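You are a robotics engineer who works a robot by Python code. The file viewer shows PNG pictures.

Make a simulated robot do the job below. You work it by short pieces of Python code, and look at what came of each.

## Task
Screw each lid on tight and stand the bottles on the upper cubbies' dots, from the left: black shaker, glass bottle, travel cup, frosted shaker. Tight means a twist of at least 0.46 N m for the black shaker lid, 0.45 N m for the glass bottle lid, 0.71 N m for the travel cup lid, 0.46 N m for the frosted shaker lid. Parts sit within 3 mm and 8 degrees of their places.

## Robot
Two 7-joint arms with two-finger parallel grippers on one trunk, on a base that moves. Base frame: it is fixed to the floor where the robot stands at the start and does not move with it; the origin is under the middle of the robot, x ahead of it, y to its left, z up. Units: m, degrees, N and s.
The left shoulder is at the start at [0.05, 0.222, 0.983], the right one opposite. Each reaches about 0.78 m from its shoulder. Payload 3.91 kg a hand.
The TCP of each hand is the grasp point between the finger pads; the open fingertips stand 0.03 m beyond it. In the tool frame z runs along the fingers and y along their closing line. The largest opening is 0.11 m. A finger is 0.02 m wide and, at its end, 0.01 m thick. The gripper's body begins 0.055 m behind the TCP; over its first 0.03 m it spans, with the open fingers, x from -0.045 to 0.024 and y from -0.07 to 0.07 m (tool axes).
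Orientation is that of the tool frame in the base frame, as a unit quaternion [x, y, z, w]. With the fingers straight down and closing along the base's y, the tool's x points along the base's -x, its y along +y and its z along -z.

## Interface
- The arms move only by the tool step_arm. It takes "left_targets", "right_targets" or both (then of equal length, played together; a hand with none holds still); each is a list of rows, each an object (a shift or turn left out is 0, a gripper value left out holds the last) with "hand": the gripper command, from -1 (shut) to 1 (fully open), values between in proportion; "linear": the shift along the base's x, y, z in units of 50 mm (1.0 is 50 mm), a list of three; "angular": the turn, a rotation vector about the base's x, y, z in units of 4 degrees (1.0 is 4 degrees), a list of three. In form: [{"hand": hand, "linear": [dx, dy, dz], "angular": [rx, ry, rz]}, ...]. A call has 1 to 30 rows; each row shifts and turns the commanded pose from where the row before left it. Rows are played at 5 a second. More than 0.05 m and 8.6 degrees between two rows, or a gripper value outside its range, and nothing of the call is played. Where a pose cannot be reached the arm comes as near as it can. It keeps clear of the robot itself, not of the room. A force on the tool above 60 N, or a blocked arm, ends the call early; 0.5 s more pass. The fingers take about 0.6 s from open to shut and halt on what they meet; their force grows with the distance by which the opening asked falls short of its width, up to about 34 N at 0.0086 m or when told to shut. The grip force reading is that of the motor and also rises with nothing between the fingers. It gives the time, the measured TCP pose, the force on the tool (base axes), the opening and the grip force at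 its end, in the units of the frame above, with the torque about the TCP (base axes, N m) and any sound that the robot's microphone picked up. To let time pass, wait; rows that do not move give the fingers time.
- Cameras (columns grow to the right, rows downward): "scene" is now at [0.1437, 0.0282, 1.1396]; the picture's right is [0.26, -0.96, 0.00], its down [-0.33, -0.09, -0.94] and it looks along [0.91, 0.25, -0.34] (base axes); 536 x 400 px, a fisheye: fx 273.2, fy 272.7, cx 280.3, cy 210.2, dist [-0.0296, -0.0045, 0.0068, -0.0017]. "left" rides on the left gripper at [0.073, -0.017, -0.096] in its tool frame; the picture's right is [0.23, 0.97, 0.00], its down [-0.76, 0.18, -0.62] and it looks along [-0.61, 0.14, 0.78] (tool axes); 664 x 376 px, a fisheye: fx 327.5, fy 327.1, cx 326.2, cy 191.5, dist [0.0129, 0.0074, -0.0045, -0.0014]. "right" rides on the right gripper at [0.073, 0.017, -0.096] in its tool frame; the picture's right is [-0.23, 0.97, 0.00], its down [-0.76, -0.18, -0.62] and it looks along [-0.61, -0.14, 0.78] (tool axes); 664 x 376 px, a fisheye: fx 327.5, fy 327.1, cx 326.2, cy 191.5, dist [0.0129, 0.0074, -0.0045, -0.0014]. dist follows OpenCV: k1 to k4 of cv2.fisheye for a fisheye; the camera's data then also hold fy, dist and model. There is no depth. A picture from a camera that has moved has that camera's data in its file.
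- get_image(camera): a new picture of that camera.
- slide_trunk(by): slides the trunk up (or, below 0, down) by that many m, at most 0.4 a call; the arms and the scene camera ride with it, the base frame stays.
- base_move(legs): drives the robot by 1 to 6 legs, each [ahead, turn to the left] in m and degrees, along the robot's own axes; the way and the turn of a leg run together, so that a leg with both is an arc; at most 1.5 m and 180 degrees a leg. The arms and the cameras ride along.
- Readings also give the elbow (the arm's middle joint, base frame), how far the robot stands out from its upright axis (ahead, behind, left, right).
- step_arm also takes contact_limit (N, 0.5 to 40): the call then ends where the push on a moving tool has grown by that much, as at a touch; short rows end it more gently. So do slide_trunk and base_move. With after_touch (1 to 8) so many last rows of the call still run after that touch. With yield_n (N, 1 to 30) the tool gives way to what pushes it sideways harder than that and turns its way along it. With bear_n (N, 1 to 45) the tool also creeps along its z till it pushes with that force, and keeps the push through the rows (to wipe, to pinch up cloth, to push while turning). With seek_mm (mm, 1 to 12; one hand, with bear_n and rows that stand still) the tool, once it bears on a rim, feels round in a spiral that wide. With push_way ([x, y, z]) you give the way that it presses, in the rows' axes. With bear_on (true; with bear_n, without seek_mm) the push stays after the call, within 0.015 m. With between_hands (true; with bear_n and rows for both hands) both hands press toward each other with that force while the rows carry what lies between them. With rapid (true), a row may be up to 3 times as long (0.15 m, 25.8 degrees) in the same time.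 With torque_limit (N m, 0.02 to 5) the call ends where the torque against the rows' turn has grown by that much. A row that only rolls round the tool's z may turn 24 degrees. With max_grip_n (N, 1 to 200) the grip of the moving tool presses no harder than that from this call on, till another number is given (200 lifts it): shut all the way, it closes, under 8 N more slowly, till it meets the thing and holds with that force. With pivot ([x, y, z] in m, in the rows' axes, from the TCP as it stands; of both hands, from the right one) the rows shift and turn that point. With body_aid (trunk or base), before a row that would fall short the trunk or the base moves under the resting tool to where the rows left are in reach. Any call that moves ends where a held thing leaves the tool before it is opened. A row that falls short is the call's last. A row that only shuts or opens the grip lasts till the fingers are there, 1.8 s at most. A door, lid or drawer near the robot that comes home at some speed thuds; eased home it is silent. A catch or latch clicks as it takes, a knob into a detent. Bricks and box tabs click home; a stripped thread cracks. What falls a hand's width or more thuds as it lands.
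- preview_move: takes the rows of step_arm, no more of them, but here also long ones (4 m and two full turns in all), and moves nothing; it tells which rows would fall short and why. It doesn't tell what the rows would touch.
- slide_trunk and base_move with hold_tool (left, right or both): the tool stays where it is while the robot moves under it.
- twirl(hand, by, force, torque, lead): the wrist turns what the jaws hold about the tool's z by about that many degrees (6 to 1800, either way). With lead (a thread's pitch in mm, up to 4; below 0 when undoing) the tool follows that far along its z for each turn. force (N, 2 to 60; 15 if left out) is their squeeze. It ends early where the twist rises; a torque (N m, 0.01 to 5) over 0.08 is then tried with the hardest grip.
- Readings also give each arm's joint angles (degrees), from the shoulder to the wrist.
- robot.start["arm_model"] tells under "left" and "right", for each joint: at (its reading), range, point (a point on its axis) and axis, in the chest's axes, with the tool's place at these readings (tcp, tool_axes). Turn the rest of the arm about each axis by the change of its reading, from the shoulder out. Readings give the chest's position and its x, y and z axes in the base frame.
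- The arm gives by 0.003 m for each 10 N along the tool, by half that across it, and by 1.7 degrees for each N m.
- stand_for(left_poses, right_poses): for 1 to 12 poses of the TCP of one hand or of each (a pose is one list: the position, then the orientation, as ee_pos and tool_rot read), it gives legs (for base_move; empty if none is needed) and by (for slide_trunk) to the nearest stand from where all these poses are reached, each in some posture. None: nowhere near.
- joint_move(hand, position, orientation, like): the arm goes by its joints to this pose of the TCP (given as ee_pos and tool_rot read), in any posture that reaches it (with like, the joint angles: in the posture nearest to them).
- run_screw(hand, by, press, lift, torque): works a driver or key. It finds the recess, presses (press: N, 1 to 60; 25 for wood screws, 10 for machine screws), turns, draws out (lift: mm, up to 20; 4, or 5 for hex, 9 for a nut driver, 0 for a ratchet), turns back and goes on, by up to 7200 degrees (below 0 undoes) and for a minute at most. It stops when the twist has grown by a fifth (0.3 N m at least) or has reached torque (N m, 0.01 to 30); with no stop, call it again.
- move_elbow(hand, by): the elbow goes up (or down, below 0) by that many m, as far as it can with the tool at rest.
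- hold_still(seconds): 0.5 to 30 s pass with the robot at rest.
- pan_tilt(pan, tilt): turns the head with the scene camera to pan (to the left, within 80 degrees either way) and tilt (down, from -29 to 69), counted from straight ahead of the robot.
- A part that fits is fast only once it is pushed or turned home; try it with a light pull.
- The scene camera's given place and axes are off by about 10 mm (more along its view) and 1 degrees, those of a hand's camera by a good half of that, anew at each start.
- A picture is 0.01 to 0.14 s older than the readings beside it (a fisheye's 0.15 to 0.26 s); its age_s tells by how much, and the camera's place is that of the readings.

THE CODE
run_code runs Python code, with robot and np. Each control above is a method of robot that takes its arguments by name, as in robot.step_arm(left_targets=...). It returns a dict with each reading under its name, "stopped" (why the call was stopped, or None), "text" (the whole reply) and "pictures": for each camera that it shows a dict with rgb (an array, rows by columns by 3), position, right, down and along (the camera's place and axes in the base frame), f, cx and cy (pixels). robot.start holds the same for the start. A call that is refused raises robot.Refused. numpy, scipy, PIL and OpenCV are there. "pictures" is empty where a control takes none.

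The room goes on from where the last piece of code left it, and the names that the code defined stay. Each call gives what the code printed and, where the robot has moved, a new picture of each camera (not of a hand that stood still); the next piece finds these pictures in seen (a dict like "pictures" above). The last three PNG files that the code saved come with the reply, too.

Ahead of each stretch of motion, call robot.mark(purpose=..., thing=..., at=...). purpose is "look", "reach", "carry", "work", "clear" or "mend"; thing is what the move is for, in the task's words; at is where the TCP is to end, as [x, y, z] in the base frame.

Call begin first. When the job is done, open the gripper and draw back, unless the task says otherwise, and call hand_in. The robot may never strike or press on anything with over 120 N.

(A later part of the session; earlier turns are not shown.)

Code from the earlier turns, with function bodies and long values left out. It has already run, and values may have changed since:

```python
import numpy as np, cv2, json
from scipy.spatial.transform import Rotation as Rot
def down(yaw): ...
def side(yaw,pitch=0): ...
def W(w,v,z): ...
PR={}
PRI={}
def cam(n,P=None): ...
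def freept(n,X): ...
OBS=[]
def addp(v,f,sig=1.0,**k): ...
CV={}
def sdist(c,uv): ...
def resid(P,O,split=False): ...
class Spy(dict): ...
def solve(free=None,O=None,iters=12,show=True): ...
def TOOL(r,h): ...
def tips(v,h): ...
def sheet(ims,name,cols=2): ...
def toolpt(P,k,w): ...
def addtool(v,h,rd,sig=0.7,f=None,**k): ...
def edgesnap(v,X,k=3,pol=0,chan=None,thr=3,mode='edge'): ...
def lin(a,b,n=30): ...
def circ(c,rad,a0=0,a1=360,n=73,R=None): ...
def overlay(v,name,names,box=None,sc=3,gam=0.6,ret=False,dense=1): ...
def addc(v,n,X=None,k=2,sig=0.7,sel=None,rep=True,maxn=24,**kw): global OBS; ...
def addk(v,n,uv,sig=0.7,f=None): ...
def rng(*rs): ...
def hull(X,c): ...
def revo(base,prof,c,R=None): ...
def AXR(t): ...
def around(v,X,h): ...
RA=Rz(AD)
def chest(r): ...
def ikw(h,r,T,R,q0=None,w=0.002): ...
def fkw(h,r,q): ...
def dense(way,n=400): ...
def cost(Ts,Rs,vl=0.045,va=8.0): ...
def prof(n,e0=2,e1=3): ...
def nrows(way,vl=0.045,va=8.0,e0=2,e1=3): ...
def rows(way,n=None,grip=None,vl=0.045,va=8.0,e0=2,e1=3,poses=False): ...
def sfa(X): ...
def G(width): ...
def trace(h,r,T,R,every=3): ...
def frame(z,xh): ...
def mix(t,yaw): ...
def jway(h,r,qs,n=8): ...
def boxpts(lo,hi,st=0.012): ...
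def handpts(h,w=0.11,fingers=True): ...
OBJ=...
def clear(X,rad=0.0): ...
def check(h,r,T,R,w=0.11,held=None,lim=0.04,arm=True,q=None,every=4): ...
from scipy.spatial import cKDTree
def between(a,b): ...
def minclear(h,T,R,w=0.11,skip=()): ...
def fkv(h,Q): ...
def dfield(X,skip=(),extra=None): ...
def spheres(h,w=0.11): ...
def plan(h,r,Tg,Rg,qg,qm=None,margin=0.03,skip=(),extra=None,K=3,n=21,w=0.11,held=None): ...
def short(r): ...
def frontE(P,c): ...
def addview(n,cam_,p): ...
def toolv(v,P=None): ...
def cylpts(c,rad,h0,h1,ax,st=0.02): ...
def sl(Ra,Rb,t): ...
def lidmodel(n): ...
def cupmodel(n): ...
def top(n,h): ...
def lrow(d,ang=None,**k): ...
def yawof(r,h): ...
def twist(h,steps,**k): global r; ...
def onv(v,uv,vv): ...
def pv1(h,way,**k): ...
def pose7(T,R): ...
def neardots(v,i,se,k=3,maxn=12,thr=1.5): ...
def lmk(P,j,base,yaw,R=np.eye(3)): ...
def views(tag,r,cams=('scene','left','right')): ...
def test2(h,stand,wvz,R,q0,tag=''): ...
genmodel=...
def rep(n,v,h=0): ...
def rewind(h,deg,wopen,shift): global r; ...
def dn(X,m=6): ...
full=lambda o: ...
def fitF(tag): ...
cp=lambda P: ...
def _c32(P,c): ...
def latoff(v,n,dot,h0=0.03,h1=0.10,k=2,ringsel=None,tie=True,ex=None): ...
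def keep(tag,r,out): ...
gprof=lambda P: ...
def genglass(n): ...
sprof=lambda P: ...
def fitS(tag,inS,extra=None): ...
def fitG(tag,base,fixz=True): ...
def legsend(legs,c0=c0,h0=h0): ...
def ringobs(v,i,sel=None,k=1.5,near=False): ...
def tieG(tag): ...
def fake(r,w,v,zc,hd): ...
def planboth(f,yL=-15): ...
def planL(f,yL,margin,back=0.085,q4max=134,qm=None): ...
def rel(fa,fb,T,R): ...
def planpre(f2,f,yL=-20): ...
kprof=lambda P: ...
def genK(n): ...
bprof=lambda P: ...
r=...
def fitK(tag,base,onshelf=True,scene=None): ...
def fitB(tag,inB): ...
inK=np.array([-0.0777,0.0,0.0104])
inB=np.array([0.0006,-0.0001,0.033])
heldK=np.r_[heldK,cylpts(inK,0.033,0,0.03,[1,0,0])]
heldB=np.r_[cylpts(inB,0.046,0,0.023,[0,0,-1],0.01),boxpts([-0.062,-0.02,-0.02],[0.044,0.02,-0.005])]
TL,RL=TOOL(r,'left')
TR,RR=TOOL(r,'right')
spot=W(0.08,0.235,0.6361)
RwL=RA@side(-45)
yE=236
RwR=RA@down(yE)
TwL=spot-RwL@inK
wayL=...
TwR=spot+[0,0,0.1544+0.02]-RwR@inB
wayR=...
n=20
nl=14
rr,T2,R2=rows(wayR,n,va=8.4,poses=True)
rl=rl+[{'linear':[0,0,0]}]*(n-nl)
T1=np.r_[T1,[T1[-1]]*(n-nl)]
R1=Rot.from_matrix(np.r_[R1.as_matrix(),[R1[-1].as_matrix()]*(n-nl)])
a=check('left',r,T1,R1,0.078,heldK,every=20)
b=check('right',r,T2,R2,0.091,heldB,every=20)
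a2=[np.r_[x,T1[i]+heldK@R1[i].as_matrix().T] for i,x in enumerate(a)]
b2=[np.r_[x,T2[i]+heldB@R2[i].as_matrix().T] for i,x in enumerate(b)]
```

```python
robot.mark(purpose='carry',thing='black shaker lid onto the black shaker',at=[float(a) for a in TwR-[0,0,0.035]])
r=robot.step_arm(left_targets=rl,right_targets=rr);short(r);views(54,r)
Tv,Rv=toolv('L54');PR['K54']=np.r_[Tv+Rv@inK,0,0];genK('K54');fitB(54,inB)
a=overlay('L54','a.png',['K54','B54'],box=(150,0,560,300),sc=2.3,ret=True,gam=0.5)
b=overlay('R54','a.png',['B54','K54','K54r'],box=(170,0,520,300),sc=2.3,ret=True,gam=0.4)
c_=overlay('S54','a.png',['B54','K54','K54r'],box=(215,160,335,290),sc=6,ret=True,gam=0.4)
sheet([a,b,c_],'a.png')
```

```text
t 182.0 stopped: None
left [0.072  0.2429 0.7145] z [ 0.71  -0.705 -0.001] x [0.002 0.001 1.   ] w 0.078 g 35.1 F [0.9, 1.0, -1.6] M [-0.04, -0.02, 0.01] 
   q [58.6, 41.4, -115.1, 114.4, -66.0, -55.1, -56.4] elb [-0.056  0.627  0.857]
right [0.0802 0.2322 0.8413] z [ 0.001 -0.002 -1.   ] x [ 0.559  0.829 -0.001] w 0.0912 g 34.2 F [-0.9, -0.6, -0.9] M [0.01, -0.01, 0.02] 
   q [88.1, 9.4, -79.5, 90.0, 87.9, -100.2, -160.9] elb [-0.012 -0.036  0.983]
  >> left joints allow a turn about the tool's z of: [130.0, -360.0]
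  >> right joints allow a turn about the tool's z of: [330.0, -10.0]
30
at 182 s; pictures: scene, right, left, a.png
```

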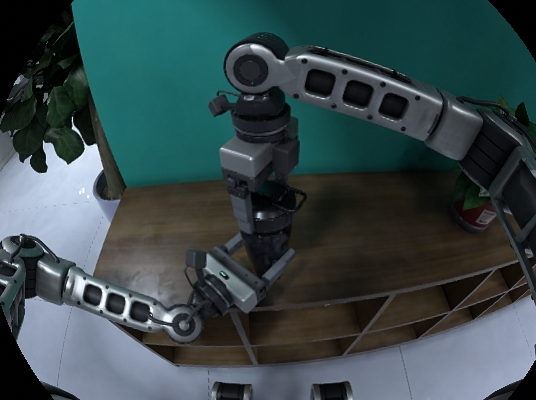

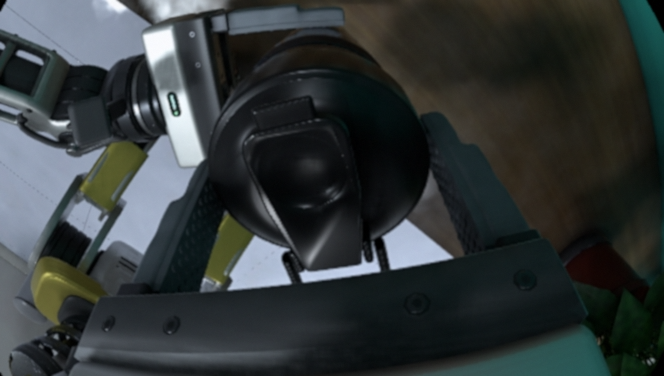

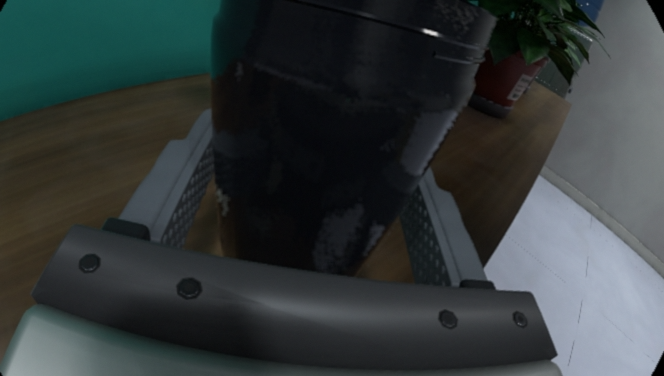

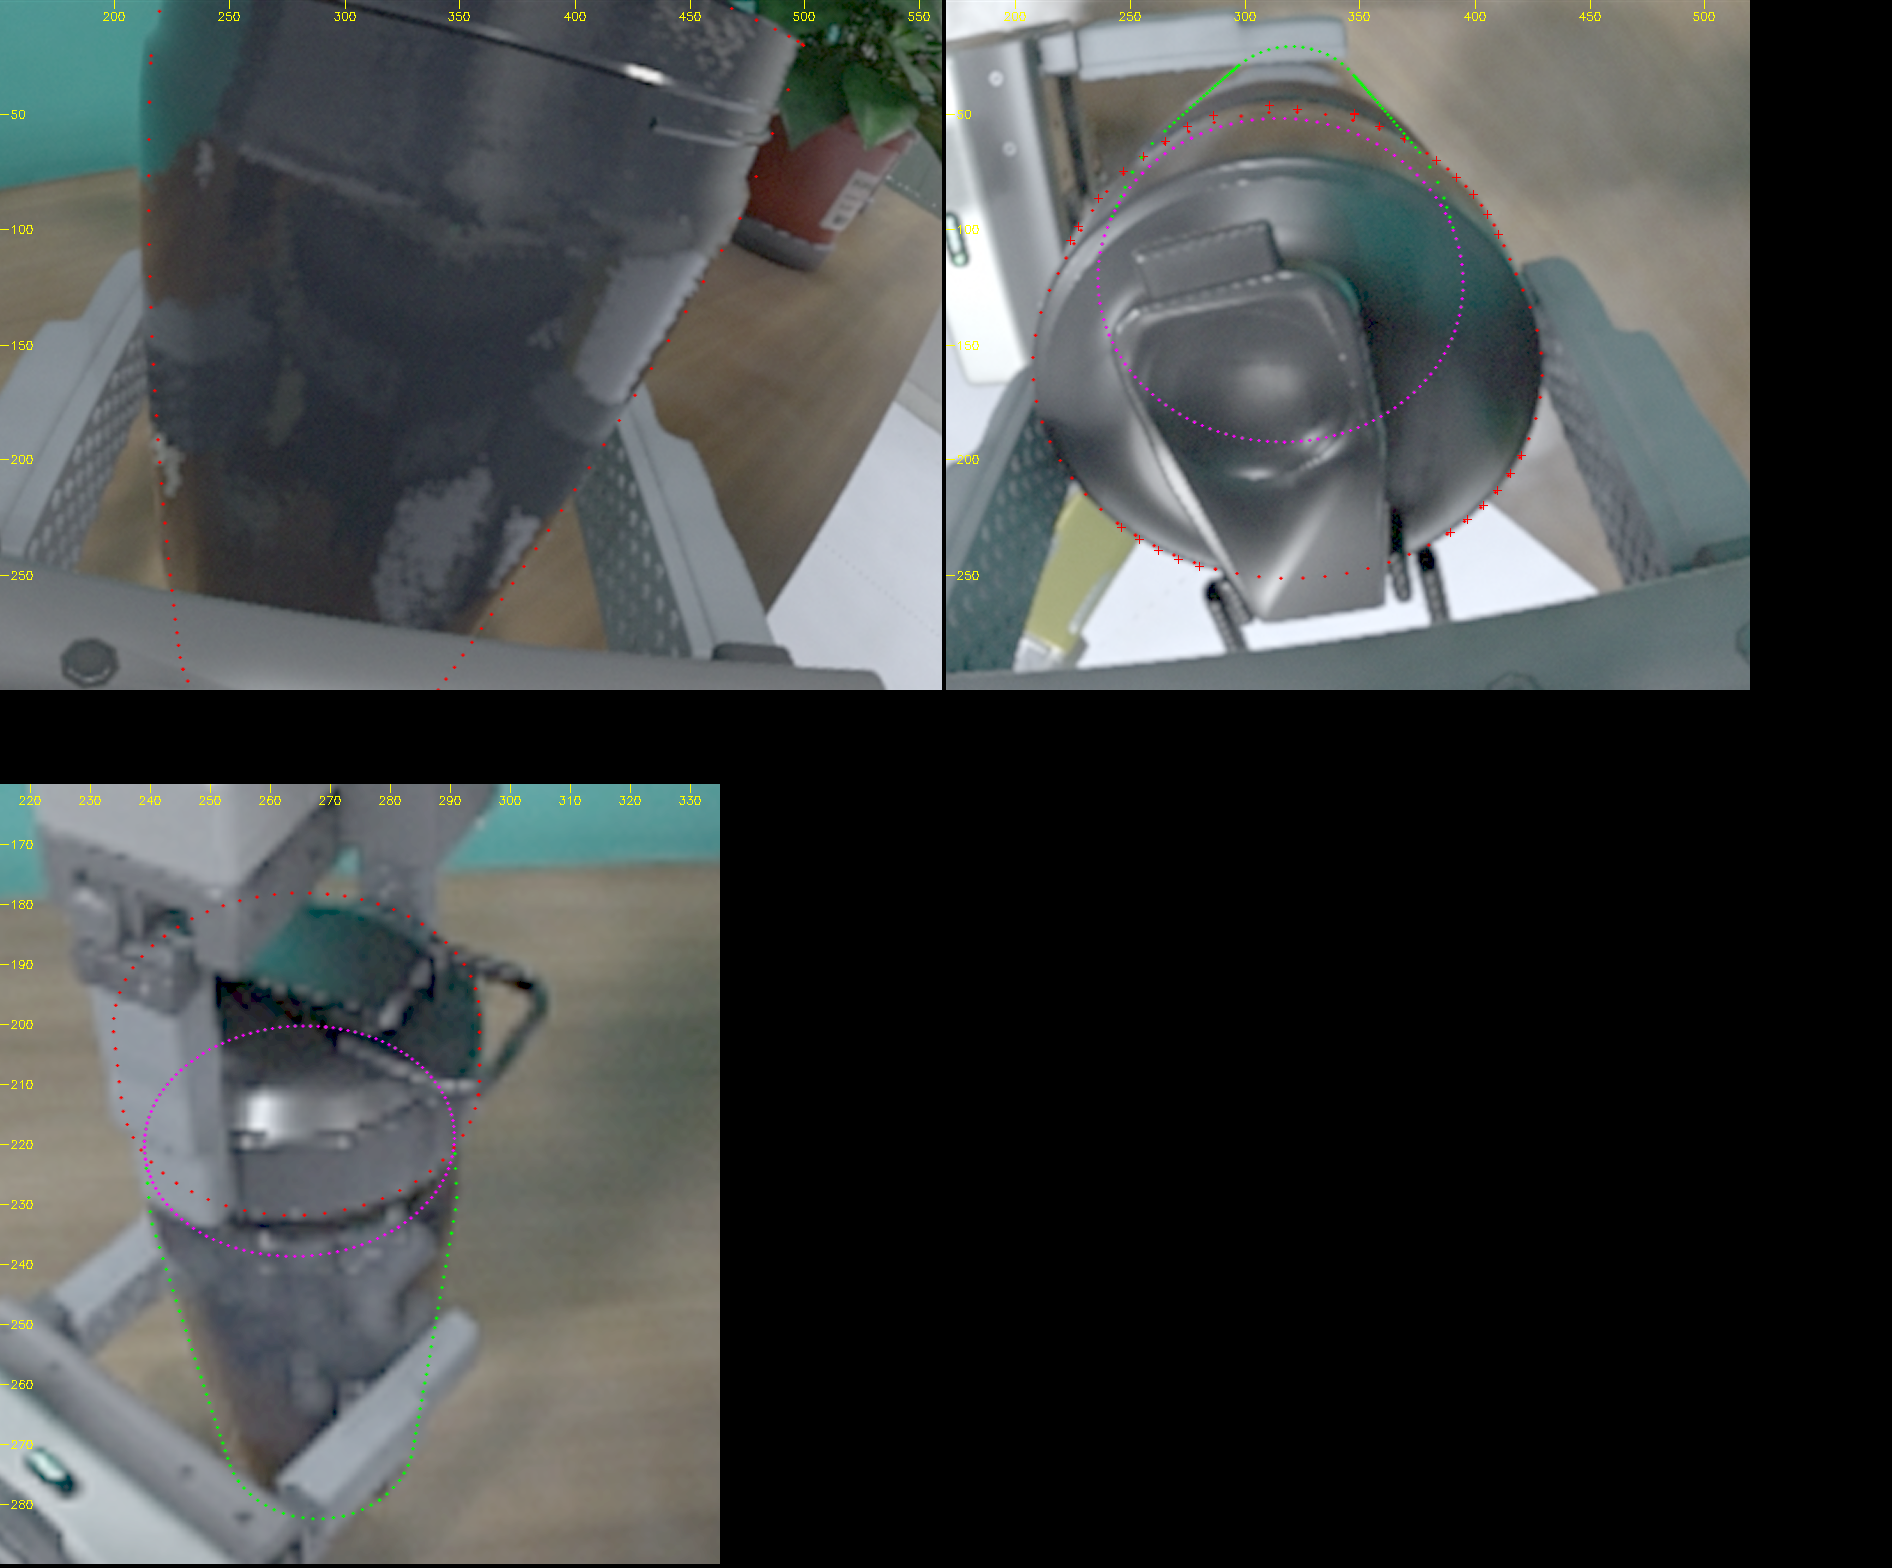

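```python
Tv,Rv=toolv('L54');PRI['K54']=(np.r_[Tv+Rv@inK,0,0],np.array([.001,.001,.0005,.005,.005]))
print(addc('L54','K54',X=dn(CV['K54'](PR,cam('L54')),6),k=4,maxn=36,thr=1.5,sel=lambda x,y:((x<260)&(((y>25)&(y<70))|((y>215)&(y<252))))|((x>340)&(((y>125)&(y<150))|((y>225)&(y<268))))),
 addc('S54','K54',X=dn(CV['K54'](PR,cam('S54')),4),k=2,maxn=20,thr=1.5,sel=lambda x,y:((x<256)&(y>243)&(y<268))|((x>280)&(y>228)&(y<246))),
 addc('S54','B54',X=dn(CV['B54'](PR,cam('S54')),2),k=2,maxn=16,thr=1.5,sel=lambda x,y:((x>291)&(y>195)&(y<207))|((x>291)&(y>213))|((y>226)&(x>255)&(x<282))),
 addc('S54','back',k=2,maxn=10,sel=lambda x,y:((x>130)&(x<215))|((x>310)&(x<420))))
OBS[:]=[o for o in OBS if not(o[0]=='R54')]
addc('R54','B54',X=dn(CV['B54'](PR,cam('R54')),2),k=3,maxn=30,thr=1.5,sel=lambda x,y:((y<110)&(x>385))|((y>195)&(x>385))|((y>228)&(x<280))|((x<225)&(y<150)))
Tv,Rv=toolv('R54');ax=-Rv[:,2];PRI['B54']=(np.r_[Tv+Rv@inB,-ax[1],ax[0]],np.array([.001,.001,.001,.005,.005]))
solve(['K54','B54','v_L54','v_R54','v_S54'],show=['K54','B54','v_L54','v_R54','v_S54']);rep('K54','L54',0.1544);rep('B54','R54',0.02)
print('rim - lid',(RA.T@(top('K54',0.1544)-PR['B54'][:3])).round(4))
TL,RL=TOOL(r,'left');TR,RR=TOOL(r,'right');print('by readings',(RA.T@(TL+RL@(inK+[0.1544,-0.0005,0])-TR-RR@inB)).round(4))
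CV['K54c']=lambda P,c:circ(top('K54',0.131),0.042,n=121)
b=overlay('R54','a.png',['B54','K54','K54r','K54c'],box=(220,0,420,130),sc=6,ret=True,gam=0.4)
c_=overlay('S54','a.png',['B54','K54','K54r'],box=(215,160,335,290),sc=6,ret=True,gam=0.4)
sheet([b,c_],'a.png')
```

```text
36 20 16 10
v_S54 [-0.0002 -0.0006  0.0007 -0.0001 -0.0002 -0.    ] +- [1.  1.2 1.4 0.5 0.5 0.6]
v_L54 [ 0.      0.0002 -0.0001  0.0002 -0.0001  0.0001] +- [1.7 1.7 1.7 0.5 0.5 0.5]
v_R54 [ 0.0001 -0.0002 -0.     -0.0002 -0.      0.0006] +- [1.7 1.7 1.8 0.5 0.5 0.4]
K54 [ 0.5563  0.3745  0.6362 -0.0027 -0.0002] +- [0.5 0.5 0.5 2.3 2.9]
B54 [ 0.5577  0.3738  0.8097  0.0018 -0.0039] +- [0.5 0.4 0.5 4.7 4.3]
rms 0.89 112
K54 base [0.0791 0.2358 0.6362] top [0.0791 0.2362 0.7906] tilt deg [0.  0.2] in tool [-0.0778 -0.0009  0.0107] [ 1.     0.002 -0.003]
B54 base [0.0803 0.2347 0.8097] top [0.0802 0.2347 0.8297] tilt deg [-0.2 -0. ] in tool [ 0.0008 -0.0002  0.0325] [-0. -0. -1.]
rim - lid [-0.0012  0.0015 -0.0191]
by readings [-0.0006  0.0033 -0.0171]
at 182 s; pictures: none, as the robot has not moved
```

View /workdir/runs/start0/a.png

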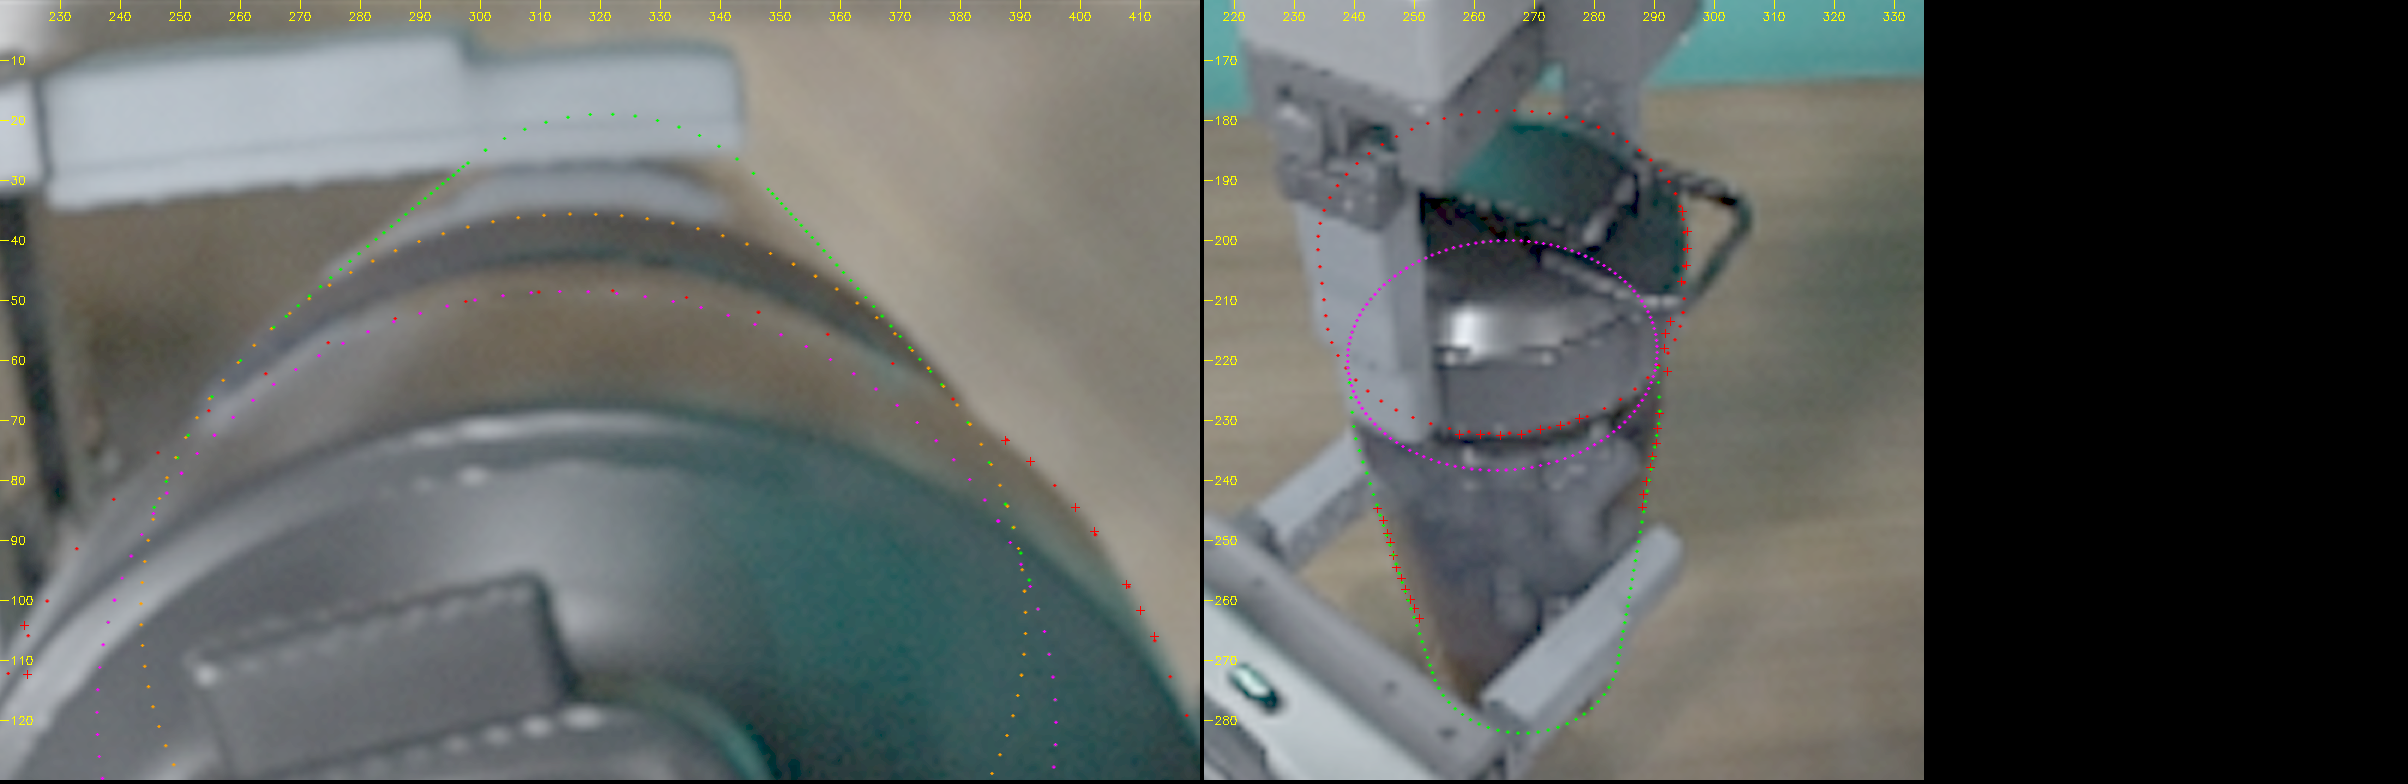

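```python
TR,RR=TOOL(r,'right');z_before=TR[2]
rw=[lrow(RA@[-0.001,0.0017,-0.005],RA@[-0.15,0.15,0]),lrow([0,0,-0.005]),lrow([0,0,-0.005]),lrow([0,0,-0.004])]+[lrow([0,0,-0.003])]*8
r=robot.step_arm(right_targets=rw,contact_limit=3,pivot=[float(a) for a in RR@inB]);short(r);views(55,r);print('sank',z_before-r['right_ee_pos'][2]-0.0191)
```

```text
t 184.8 stopped: stopped in row 11 (right hand): the force on the tool changed by as much as was asked; the commanded pose now lies on the row's line, as far along as the tool got
left [0.0717 0.2426 0.7141] z [ 0.712 -0.702 -0.002] x [ 0.003 -0.     1.   ] w 0.078 g 33.5 F [0.1, -0.4, 0.3] M [0.07, 0.05, 0.03] 
   q [58.5, 41.4, -115.1, 114.4, -65.9, -55.0, -56.4] elb [-0.055  0.628  0.855]
right [0.0802 0.2351 0.8091] z [ 0.003 -0.001 -1.   ] x [0.56  0.829 0.001] w 0.0912 g 34.0 F [-0.3, 0.5, 0.8] M [0.02, -0.01, -0.03] 
   q [84.7, 9.5, -81.8, 90.5, 84.6, -97.4, -160.7] elb [-0.01  -0.037  0.963]
  >> right joints allow a turn about the tool's z of: [330.0, -10.0]
  >> stopped in row 11 (right hand): the force on the tool changed by as much as was asked; the commanded pose now lies on the row's line, as far along as the tool got
sank 0.013100000000000007
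at 185 s; pictures: scene, right, left
```

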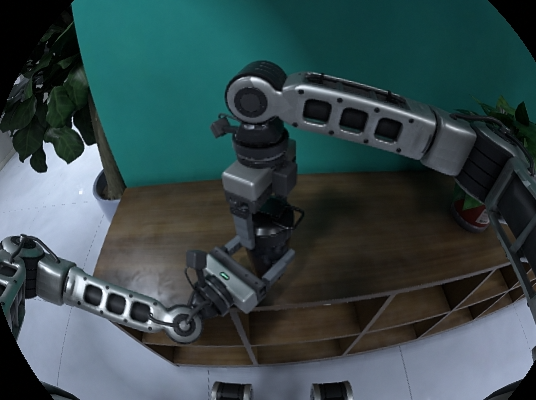

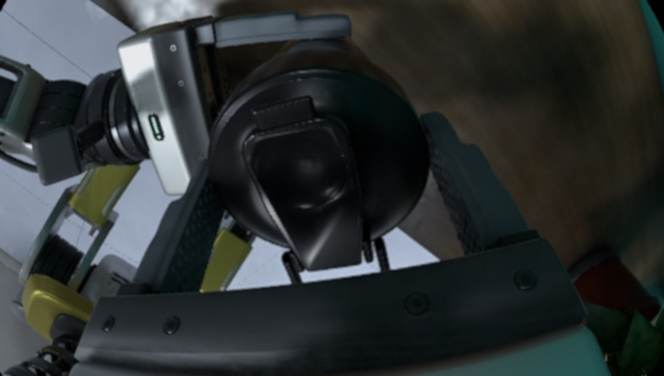

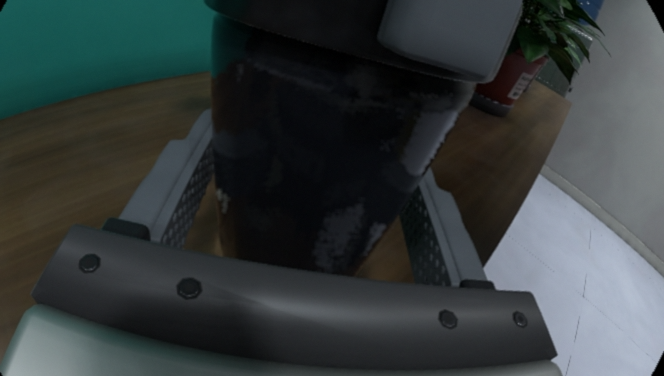

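```python
TR,RR=TOOL(r,'right')
robot.mark(purpose='work',thing='black shaker lid',at=[float(a) for a in TR-[0,0,0.004]])
twist('right',[5,10]+[16.5]*12+[12,9]+[6.5]*14,bear_n=4,torque_limit=0.25,pivot=[float(a) for a in RR@[0.0007,-0.0001,0.0]]);views(56,r)
```

```text
t 191.2 stopped: None
left [0.0717 0.243  0.714 ] z [ 0.706 -0.709 -0.001] x [0.002 0.001 1.   ] w 0.078 g 34.6 F [1.0, 1.5, -0.6] M [0.02, 0.04, -0.07] 
   q [58.6, 41.5, -115.1, 114.3, -66.2, -54.9, -56.1] elb [-0.055  0.629  0.856]
right [0.0795 0.236  0.8048] z [-0.    -0.003 -1.   ] x [-0.013  1.    -0.003] w 0.0912 g 33.9 F [0.1, -1.7, 3.6] M [-0.03, 0.02, 0.08] 
   q [65.8, 3.0, -59.7, 90.3, 62.9, -116.4, 158.4] elb [-0.028 -0.002  0.876]
  >> right joints allow a turn about the tool's z of: [10.0, -330.0]
turned 325.18841143257293 dz -0.0043000000000000815
at 191 s; pictures: scene, right, left
```

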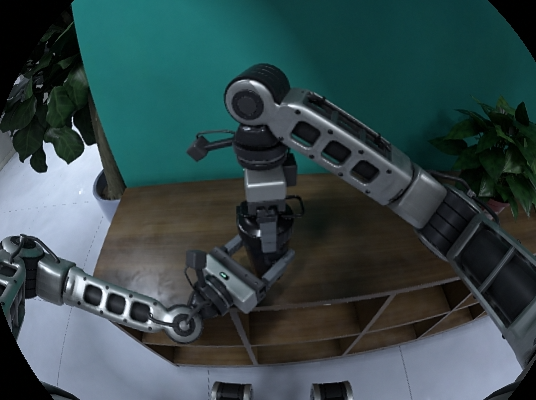

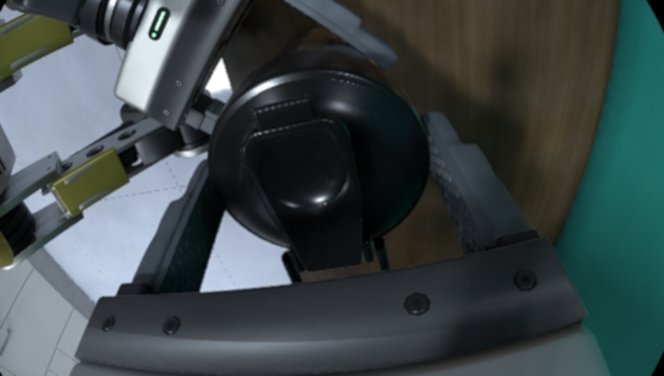

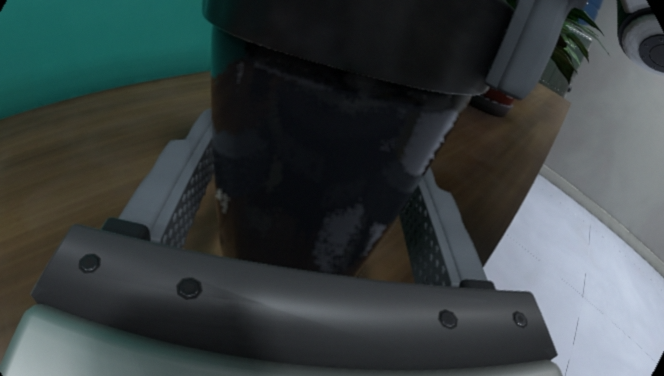

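```python
rewind('right',48,0.102,np.array([0,0,0.0005]))
TR,RR=TOOL(r,'right')
twist('right',[3]+[5]*10,bear_n=4,torque_limit=0.25,pivot=[float(a) for a in RR@[0.0004,0,0.0]]);views(57,r)
```

```text
t 194.1 stopped: None
left [0.0717 0.2427 0.714 ] z [ 0.71  -0.704 -0.002] x [0.005 0.002 1.   ] w 0.0777 g 33.3 F [0.5, 1.1, -0.9] M [-0.01, 0.04, -0.04] 
   q [58.6, 41.5, -115.1, 114.4, -66.0, -55.1, -56.4] elb [-0.052  0.628  0.857]
right [0.0803 0.2356 0.8031] z [ 0.003 -0.008 -1.   ] x [-0.757  0.653 -0.007] w 0.09 g 33.8 F [-1.1, -0.1, 0.4] M [0.0, 0.02, 0.01] 
   q [81.9, 9.0, -79.2, 90.3, 81.7, -99.7, 115.7] elb [-0.014 -0.033  0.951]
  >> right joints allow a turn about the tool's z of: [60.0, -280.0]
t 195.6 stopped: stopped in row 5 (right hand): the torque grew by the amount asked; the commanded pose is now the measured one
left [0.0718 0.2428 0.7141] z [ 0.713 -0.701  0.   ] x [ 0. -0.  1.] w 0.0777 g 33.6 F [-0.6, -1.3, -0.4] M [0.05, -0.02, 0.36] 
   q [58.5, 41.4, -115.0, 114.5, -65.8, -55.3, -56.8] elb [-0.055  0.63   0.854]
right [0.0803 0.2355 0.803 ] z [ 0.008 -0.006 -1.   ] x [-0.557  0.831 -0.009] w 0.09 g 34.2 F [0.6, 1.3, -1.1] M [0.06, -0.03, -0.37] 
   q [81.0, 8.9, -78.1, 90.4, 80.7, -100.6, 131.0] elb [-0.012 -0.035  0.943]
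  >> right joints allow a turn about the tool's z of: [40.0, -300.0]
  >> stopped in row 5 (right hand): the torque grew by the amount asked; the commanded pose is now the measured one
turned 15.411588212436868 dz -9.999999999998899e-05
at 196 s; pictures: scene, right, left
```

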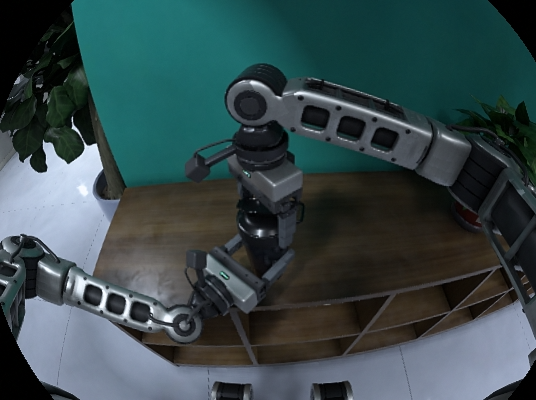

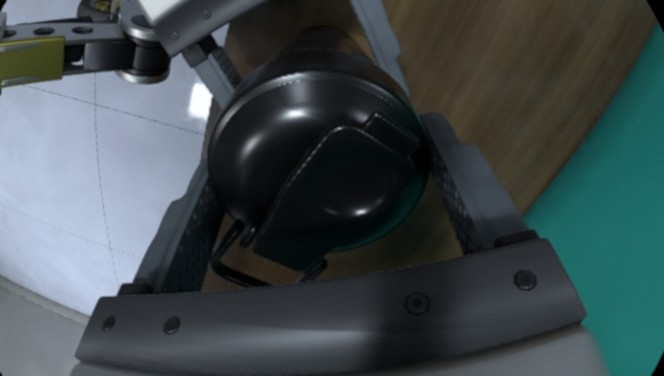

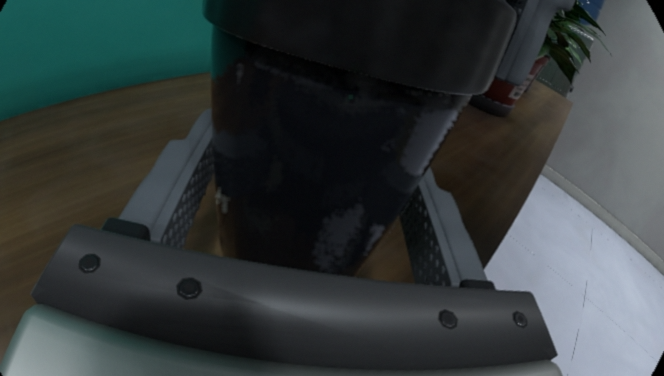

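```python
twist('right',[2.5,2.5,2.5,2,1.5,0,0,0]);views(58,r)
```

```text
t 197.2 stopped: None
left [0.0714 0.2425 0.714 ] z [ 0.7   -0.714  0.   ] x [0.004 0.004 1.   ] w 0.0777 g 34.0 F [-1.0, 1.2, -1.3] M [-0.04, -0.05, -0.64] 
   q [58.7, 41.6, -115.2, 114.3, -66.8, -54.3, -55.6] elb [-0.055  0.628  0.858]
right [0.0798 0.2353 0.8028] z [ 0.002 -0.01  -1.   ] x [-0.416  0.909 -0.01 ] w 0.09 g 34.9 F [0.7, -1.1, -0.5] M [-0.02, 0.01, 0.6] 
   q [80.5, 8.7, -77.6, 90.3, 80.3, -101.3, 140.1] elb [-0.016 -0.028  0.941]
  >> right joints allow a turn about the tool's z of: [30.0, -310.0]
turned 9.237415126924915 dz -0.000200000000000089
at 197 s; pictures: scene, right, left
```

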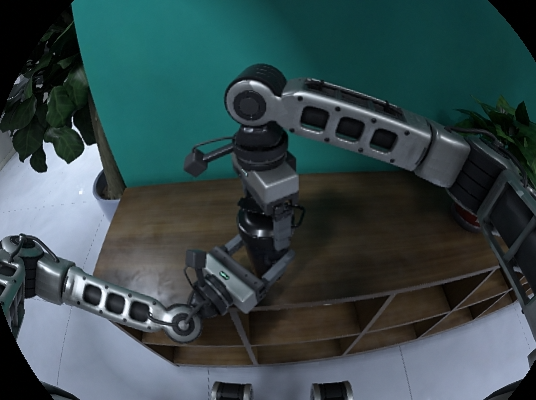

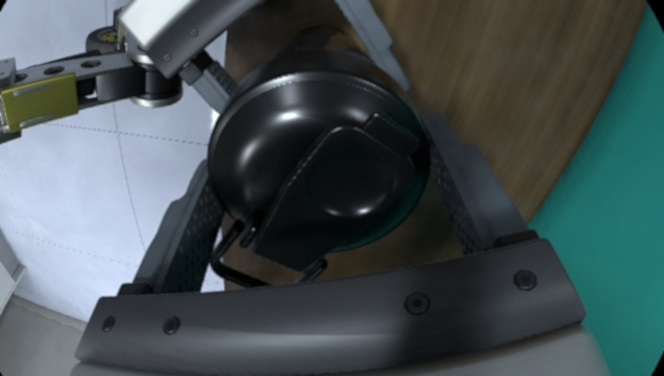

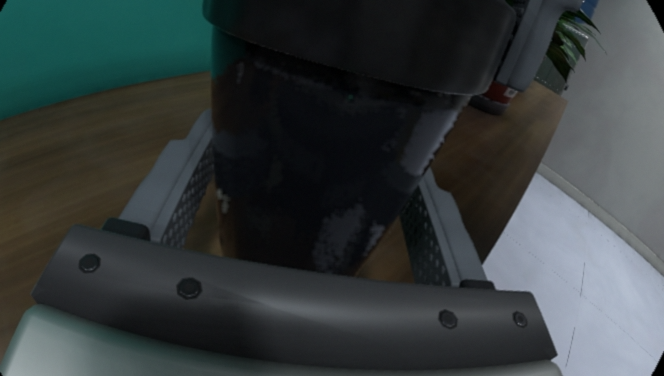

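```python
c0=sfa(r['chest position']);h0=r['robot x, y, heading'][2]-13.35;print(c0,h0)
qL=np.array([64,73,-120,110,-77,-57,-31.])
for d in(0.17,0.19,0.21):
    p,h=legsend([[-d,0]],c0,h0)[-1];st=(round(-p[0],3),round(p[1],3),0.762,round(h))
    q=test2('left',st,(-0.095,0.545,0.505),side(-5),qL,'pre')
    q=test2('left',st,(0.0,0.548,0.465),side(0),q,'mid')
    q=test2('left',st,(0.145,0.549,0.436),side(1),q,'in ')
p,h=legsend([[-0.19,0]],c0,h0)[-1];f=fake(r,p[0],p[1],c0[2],h)
TL,RL=TOOL(r,'left');TR,RR=TOOL(r,'right')
Tg,Rg=rel(f,r,W(-0.095,0.545,0.731),RA@side(-5));print(sfa(Tg))
inK=np.array([-0.0778,-0.0007,0.0106])
heldK=np.r_[cylpts(inK,0.046,0.13,0.188,[1,0,0]),cylpts(inK,0.063,0.17,0.18,[1,0,0]),cylpts(inK,0.033,0,0.03,[1,0,0])]
upR=TR+[0,0,0.075]
wayL=[(TL,RL),(TL+RA@[0,0.008,0.016],RA@side(-44)),(W(0.08,0.39,0.736),RA@side(-26)),(Tg,Rg)]
wayR=[(upR,RR),(W(0.06,0.17,0.90),RA@down(285)),(W(0.03,0.02,0.90),RA@down(315))]
n=max(nrows(wayL),nrows(wayR));print(n,yawof(r,'right')+180)
rl,T1,R1=rows(wayL,n,poses=True);rr,T2,R2=rows(wayR,n,1,poses=True)
a=check('left',r,T1,R1,0.078,heldK,every=20);b=check('right',r,T2,R2,0.11,every=20)
a2=[np.r_[x,T1[i]+heldK@R1[i].as_matrix().T] for i,x in enumerate(a)]
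print([round(float(cKDTree(x).query(y)[0].min()),3) for x,y in zip(a2,b)])
```

```text
[-0.3355  0.245   0.9859] -4.85
pre (np.float64(0.505), np.float64(0.259), 0.762, -5) [  58.   77. -122.  124.  -66.  -76.  -46.] err 0.0 elbow [-0.35  0.76  0.71] wrist rob [ 0.19  0.32 -0.26]
mid (np.float64(0.505), np.float64(0.259), 0.762, -5) [  60.   62. -118.  104.  -54.  -73.  -42.] err 0.0 elbow [-0.28  0.72  0.68] wrist rob [ 0.29  0.32 -0.3 ]
in  (np.float64(0.505), np.float64(0.259), 0.762, -5) [  64.   41. -117.   66.  -48.  -57.  -28.] err 0.0 elbow [-0.21  0.64  0.65] wrist rob [ 0.43  0.33 -0.33]
pre (np.float64(0.525), np.float64(0.261), 0.762, -5) [  60.   75. -120.  122.  -63.  -74.  -46.] err 0.0 elbow [-0.36  0.75  0.71] wrist rob [ 0.21  0.32 -0.26]
mid (np.float64(0.525), np.float64(0.261), 0.762, -5) [  61.   60. -117.  101.  -52.  -71.  -42.] err 0.0 elbow [-0.3   0.71  0.68] wrist rob [ 0.31  0.32 -0.3 ]
in  (np.float64(0.525), np.float64(0.261), 0.762, -5) [  64.   38. -116.   59.  -48.  -54.  -26.] err 0.0 elbow [-0.23  0.63  0.65] wrist rob [ 0.45  0.33 -0.33]
pre (np.float64(0.545), np.float64(0.263), 0.762, -5) [  61.   74. -119.  119.  -61.  -72.  -46.] err 0.0 elbow [-0.37  0.75  0.7 ] wrist rob [ 0.23  0.32 -0.26]
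mid (np.float64(0.545), np.float64(0.263), 0.762, -5) [  62.   58. -116.   97.  -51.  -69.  -41.] err 0.0 elbow [-0.31  0.71  0.67] wrist rob [ 0.33  0.31 -0.3 ]
in  (np.float64(0.545), np.float64(0.263), 0.762, -5) [  64.   34. -116.   52.  -48.  -51.  -23.] err 0.0 elbow [-0.24  0.61  0.64] wrist rob [ 0.47  0.33 -0.33]
[0.0949 0.5281 0.731 ]
10 294.57886063988855
0 [0.071 0.243 0.714] [  59.   42. -115.  114.  -67.  -54.  -56.] e0 elb [-0.06  0.63  0.86]
10 [0.095 0.528 0.731] [  56.   76. -116.  122.  -64.  -72.  -47.] e0 elb [-0.17  0.74  0.93]
left {('hand', 'top'): (0.033, 0), ('held', 'top'): (0.001, 0), ('held', 'div1'): (0.039, 0)}
0 [0.08  0.235 0.878] [  90.    7.  -74.   88.   89. -106.  141.] e0 elb [-0.01 -0.03  0.99]
10 [0.03 0.02 0.9 ] [  88.   49.  -67.  114.   98. -110.  107.] e0 elb [-0.11 -0.21  0.99]
right {}
[0.025, 0.016, 0.018, 0.054, 0.112, 0.171, 0.235, 0.298, 0.346, 0.379, 0.395]
at 197 s; pictures: none, as the robot has not moved
```

```python
robot.mark(purpose='clear',thing='black shaker lid',at=[float(a) for a in TR+[0,0,0.085]])
r=robot.step_arm(right_targets=[{'hand':G(0.106)},lrow([0,0,0.018],hand=1),lrow([0,0,0.038]),lrow([0,0,0.029])]);short(r);views(59,r)
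TL,RL=TOOL(r,'left');TR,RR=TOOL(r,'right')
if r['stopped'] is None and TR[2]>0.88:
    robot.mark(purpose='carry',thing='black shaker',at=[float(a) for a in W(0.145,0.549,0.436)])
    wayL[0]=(TL,RL);wayR=[(TR,RR),(W(0.06,0.17,0.90),RR),(W(0.03,0.02,0.90),RA@down(305))]
    n=11;rl=rows(wayL,n);rr=rows(wayR,n,1)
    pv=robot.preview_move(left_targets=rl,right_targets=rr)['text'];print(pv)
    if pv.startswith('every row'):
        r=robot.step_arm(left_targets=rl,right_targets=rr);short(r);views(60,r)
```

```text
t 198.7 stopped: None
left [0.0721 0.2426 0.7136] z [ 0.709 -0.706 -0.001] x [0.003 0.002 1.   ] w 0.0777 g 33.9 F [-0.2, -0.1, 0.5] M [0.01, -0.05, 0.01] 
   q [58.7, 41.6, -115.0, 114.9, -65.8, -55.1, -56.7] elb [-0.054  0.63   0.855]
right [0.0789 0.2349 0.8871] z [ 0.002 -0.001 -1.   ] x [-0.4    0.917 -0.002] w 0.1102 g 0.1 F [-0.7, -0.4, -0.9] M [-0.01, 0.05, 0.02] 
   q [97.0, 8.8, -81.1, 87.7, 96.5, -100.3, 141.6] elb [-0.011 -0.032  1.024]
  >> right joints allow a turn about the tool's z of: [30.0, -310.0]
every row is in reach
t 201.5 stopped: None
left [0.096  0.5291 0.7312] z [ 0.996 -0.094  0.003] x [-0.003 -0.002  1.   ] w 0.0777 g 33.5 F [0.0, 0.8, -1.4] M [0.03, 0.02, 0.02] 
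   q [55.6, 75.7, -116.0, 121.2, -64.4, -72.5, -46.5] elb [-0.169  0.737  0.931]
right [0.0307 0.0206 0.9009] z [ 0.001  0.004 -1.   ] x [-0.569  0.822  0.003] w 0.1102 g 0.1 F [-0.7, -0.5, -0.2] M [0.01, -0.05, -0.02] 
   q [97.4, 50.6, -78.8, 114.7, 101.5, -103.1, 116.4] elb [-0.119 -0.215  1.021]
  >> left joints allow a turn about the tool's z of: [130.0, -220.0]
  >> right joints allow a turn about the tool's z of: [60.0, -290.0]
at 202 s; pictures: scene, right, left
```

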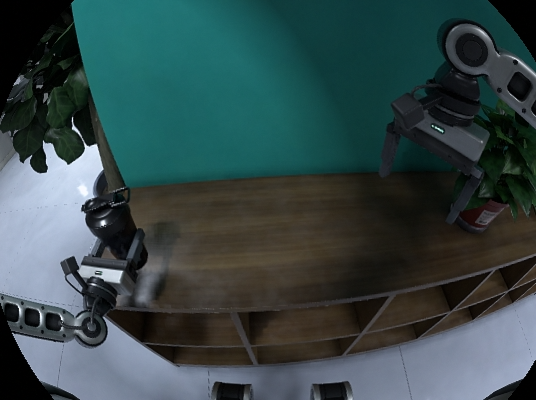

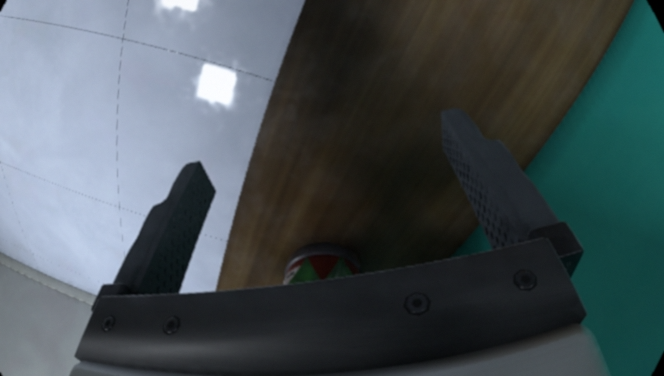

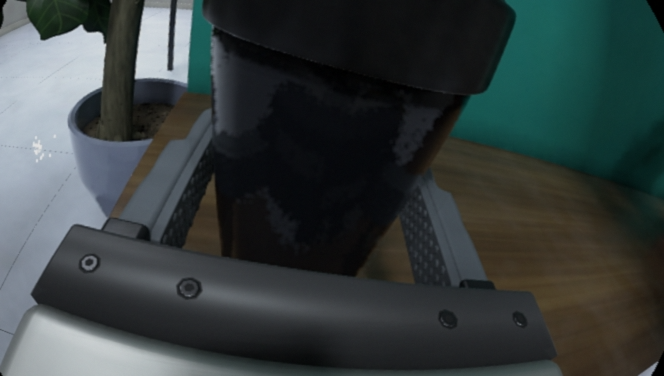

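```python
r=robot.base_move(legs=[[-0.19,0]]);short(r);print(sfa(r['chest position']),r['robot x, y, heading'],r['trunk travel left (down, up)']);views(61,r)
TL,RL=TOOL(r,'left');TR,RR=TOOL(r,'right')
mx=max(sfa(TL+np.r_[heldK,handpts('left',0.078)]@RL.T)[:,0].max(),sfa(TR+handpts('right')@RR.T)[:,0].max());print('front-most',mx)
if mx<-0.012 and r['stopped'] is None:
    r=robot.slide_trunk(by=max(-0.222,r['trunk travel left (down, up)'][0]+0.004));short(r);print(sfa(r['chest position']),r['trunk travel left (down, up)']);views(62,r)
```

```text
t 203.2 stopped: None
left [-0.0922  0.5444  0.731 ] z [ 0.995 -0.096  0.002] x [-0.002 -0.001  1.   ] w 0.0777 g 34.3 F [0.3, 0.0, -1.6] M [-0.04, 0.02, 0.01] 
   q [55.6, 75.7, -116.0, 121.2, -64.4, -72.5, -46.5] elb [-0.359  0.755  0.932]
right [-0.1577  0.0366  0.9005] z [ 0.004 -0.001 -1.   ] x [-0.565  0.825 -0.003] w 0.1102 g 0.0 F [0.3, 0.0, 0.9] M [0.01, 0.01, -0.01] 
   q [97.4, 50.6, -78.8, 114.7, 101.5, -103.1, 116.4] elb [-0.311 -0.199  1.021]
[-0.5242  0.2606  0.9903] [-0.0375, 0.2592, 8.3] [-0.232, 0.25]
front-most -0.018718298535981948
t 206.6 stopped: None
left [-0.0931  0.5438  0.5105] z [ 0.995 -0.097  0.002] x [-0.002 -0.003  1.   ] w 0.0777 g 33.8 F [0.1, -0.2, -0.6] M [-0.04, 0.01, 0.0] 
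   q [55.4, 75.7, -115.6, 121.2, -64.4, -72.3, -46.5] elb [-0.361  0.755  0.711]
right [-0.1581  0.0371  0.6792] z [ 0.004  0.002 -1.   ] x [-0.569  0.822 -0.   ] w 0.1102 g 0.0 F [0.1, 0.7, -0.1] M [-0.02, -0.01, 0.01] 
   q [97.5, 50.5, -78.9, 114.6, 101.5, -103.1, 116.4] elb [-0.311 -0.199  0.799]
[-0.5239  0.261   0.7689] [-0.01, 0.472]
at 207 s; pictures: scene, right, left
```

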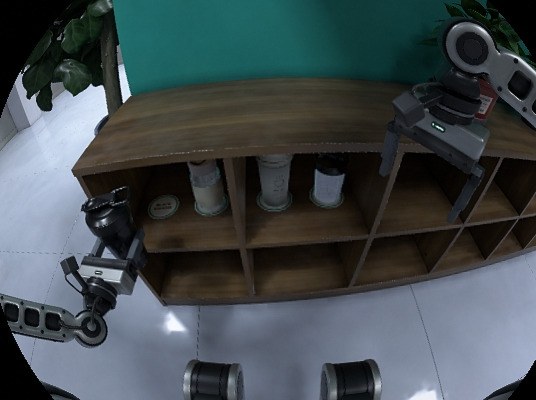

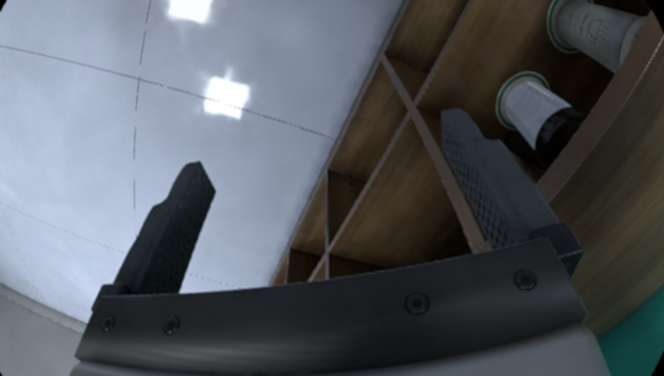

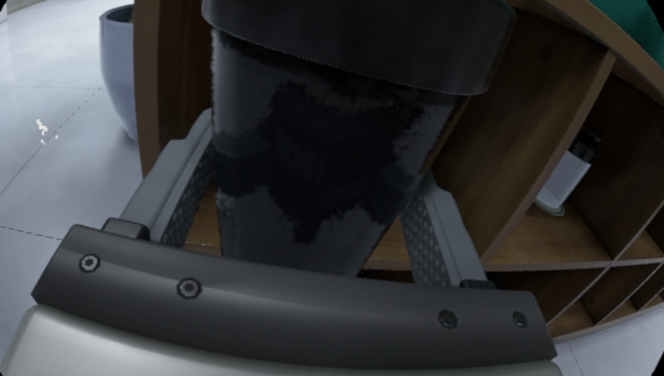

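```python
PR['hB']=np.array([0.135,0.0457]);PRI['hB']=(PR['hB'].copy(),np.array([.002,.0003]))
def fitK(tag,onshelf=False):
    v,n='L%d'%tag,'K%d'%tag;Tv,Rv=toolv(v);ax=Rv[:,0];PR[n]=np.r_[Tv+Rv@inK,-ax[1],ax[0]]
    PRI[n]=(PR[n].copy(),np.array([.002,.002,.0002,.002,.002]) if onshelf else np.array([.002,.002,.002,.02,.02]));genK(n)
    CV[n+'l']=lambda P,c:circ(P[n][:3]+AXR(P[n][3:])[:,2]*P['hB'][0],P['hB'][1],n=181,R=AXR(P[n][3:]))
    CV[n+'L']=lambda P,c:revo(P[n][:3],[(P['hB'][0],P['hB'][1]),(P['hB'][0]+0.023,0.0448)],c,AXR(P[n][3:]))
    a=addc(v,n,X=dn(CV[n](PR,cam(v)),6),k=4,maxn=36,thr=1.5,sel=lambda x,y:((x<260)&(((y>60)&(y<100))|((y>212)&(y<252))))|((x>340)&(((y>108)&(y<160))|((y>225)&(y<268)))))
    b=addc(v,n+'L',X=dn(CV[n+'L'](PR,cam(v)),4),k=5,maxn=30,thr=1.2,sel=lambda x,y:(y>8))
    return n
for t in(59,60,61,62): fitK(t,t==59)
solve(['hB','K59','K60','K61','K62'],show=['hB'])
for t in(59,60,61,62): rep('K%d'%t,'L%d'%t,0.154)
ims=[overlay('L%d'%t,'x',['K%d'%t,'K%dL'%t],box=(180,0,540,290),sc=2.5,ret=True,gam=0.45) for t in(59,60,61,62)]
sheet(ims,'a.png')
```

```text
hB [0.1343 0.0451] +- [0.2 0.1]
rms 1.3 264
K59 base [0.0775 0.2359 0.6347] top [0.0768 0.236  0.7887] tilt deg [-0.3  0. ] in tool [-0.0778 -0.0013  0.0103] [ 1.     0.006 -0.003]
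K60 base [0.1054 0.528  0.6542] top [0.1026 0.5265 0.8082] tilt deg [-1.  -0.6] in tool [-0.077  -0.0015  0.0107] [ 1.     0.008 -0.014]
K61 base [-0.0848  0.545   0.6529] top [-0.0859  0.5436  0.8068] tilt deg [-0.4 -0.5] in tool [-0.0774 -0.0012  0.0092] [ 1.     0.006 -0.003]
K62 base [-0.0846  0.5438  0.4321] top [-0.0868  0.5426  0.5861] tilt deg [-0.8 -0.5] in tool [-0.0771 -0.0014  0.0096] [ 1.     0.007 -0.009]
at 207 s; pictures: a.png
```

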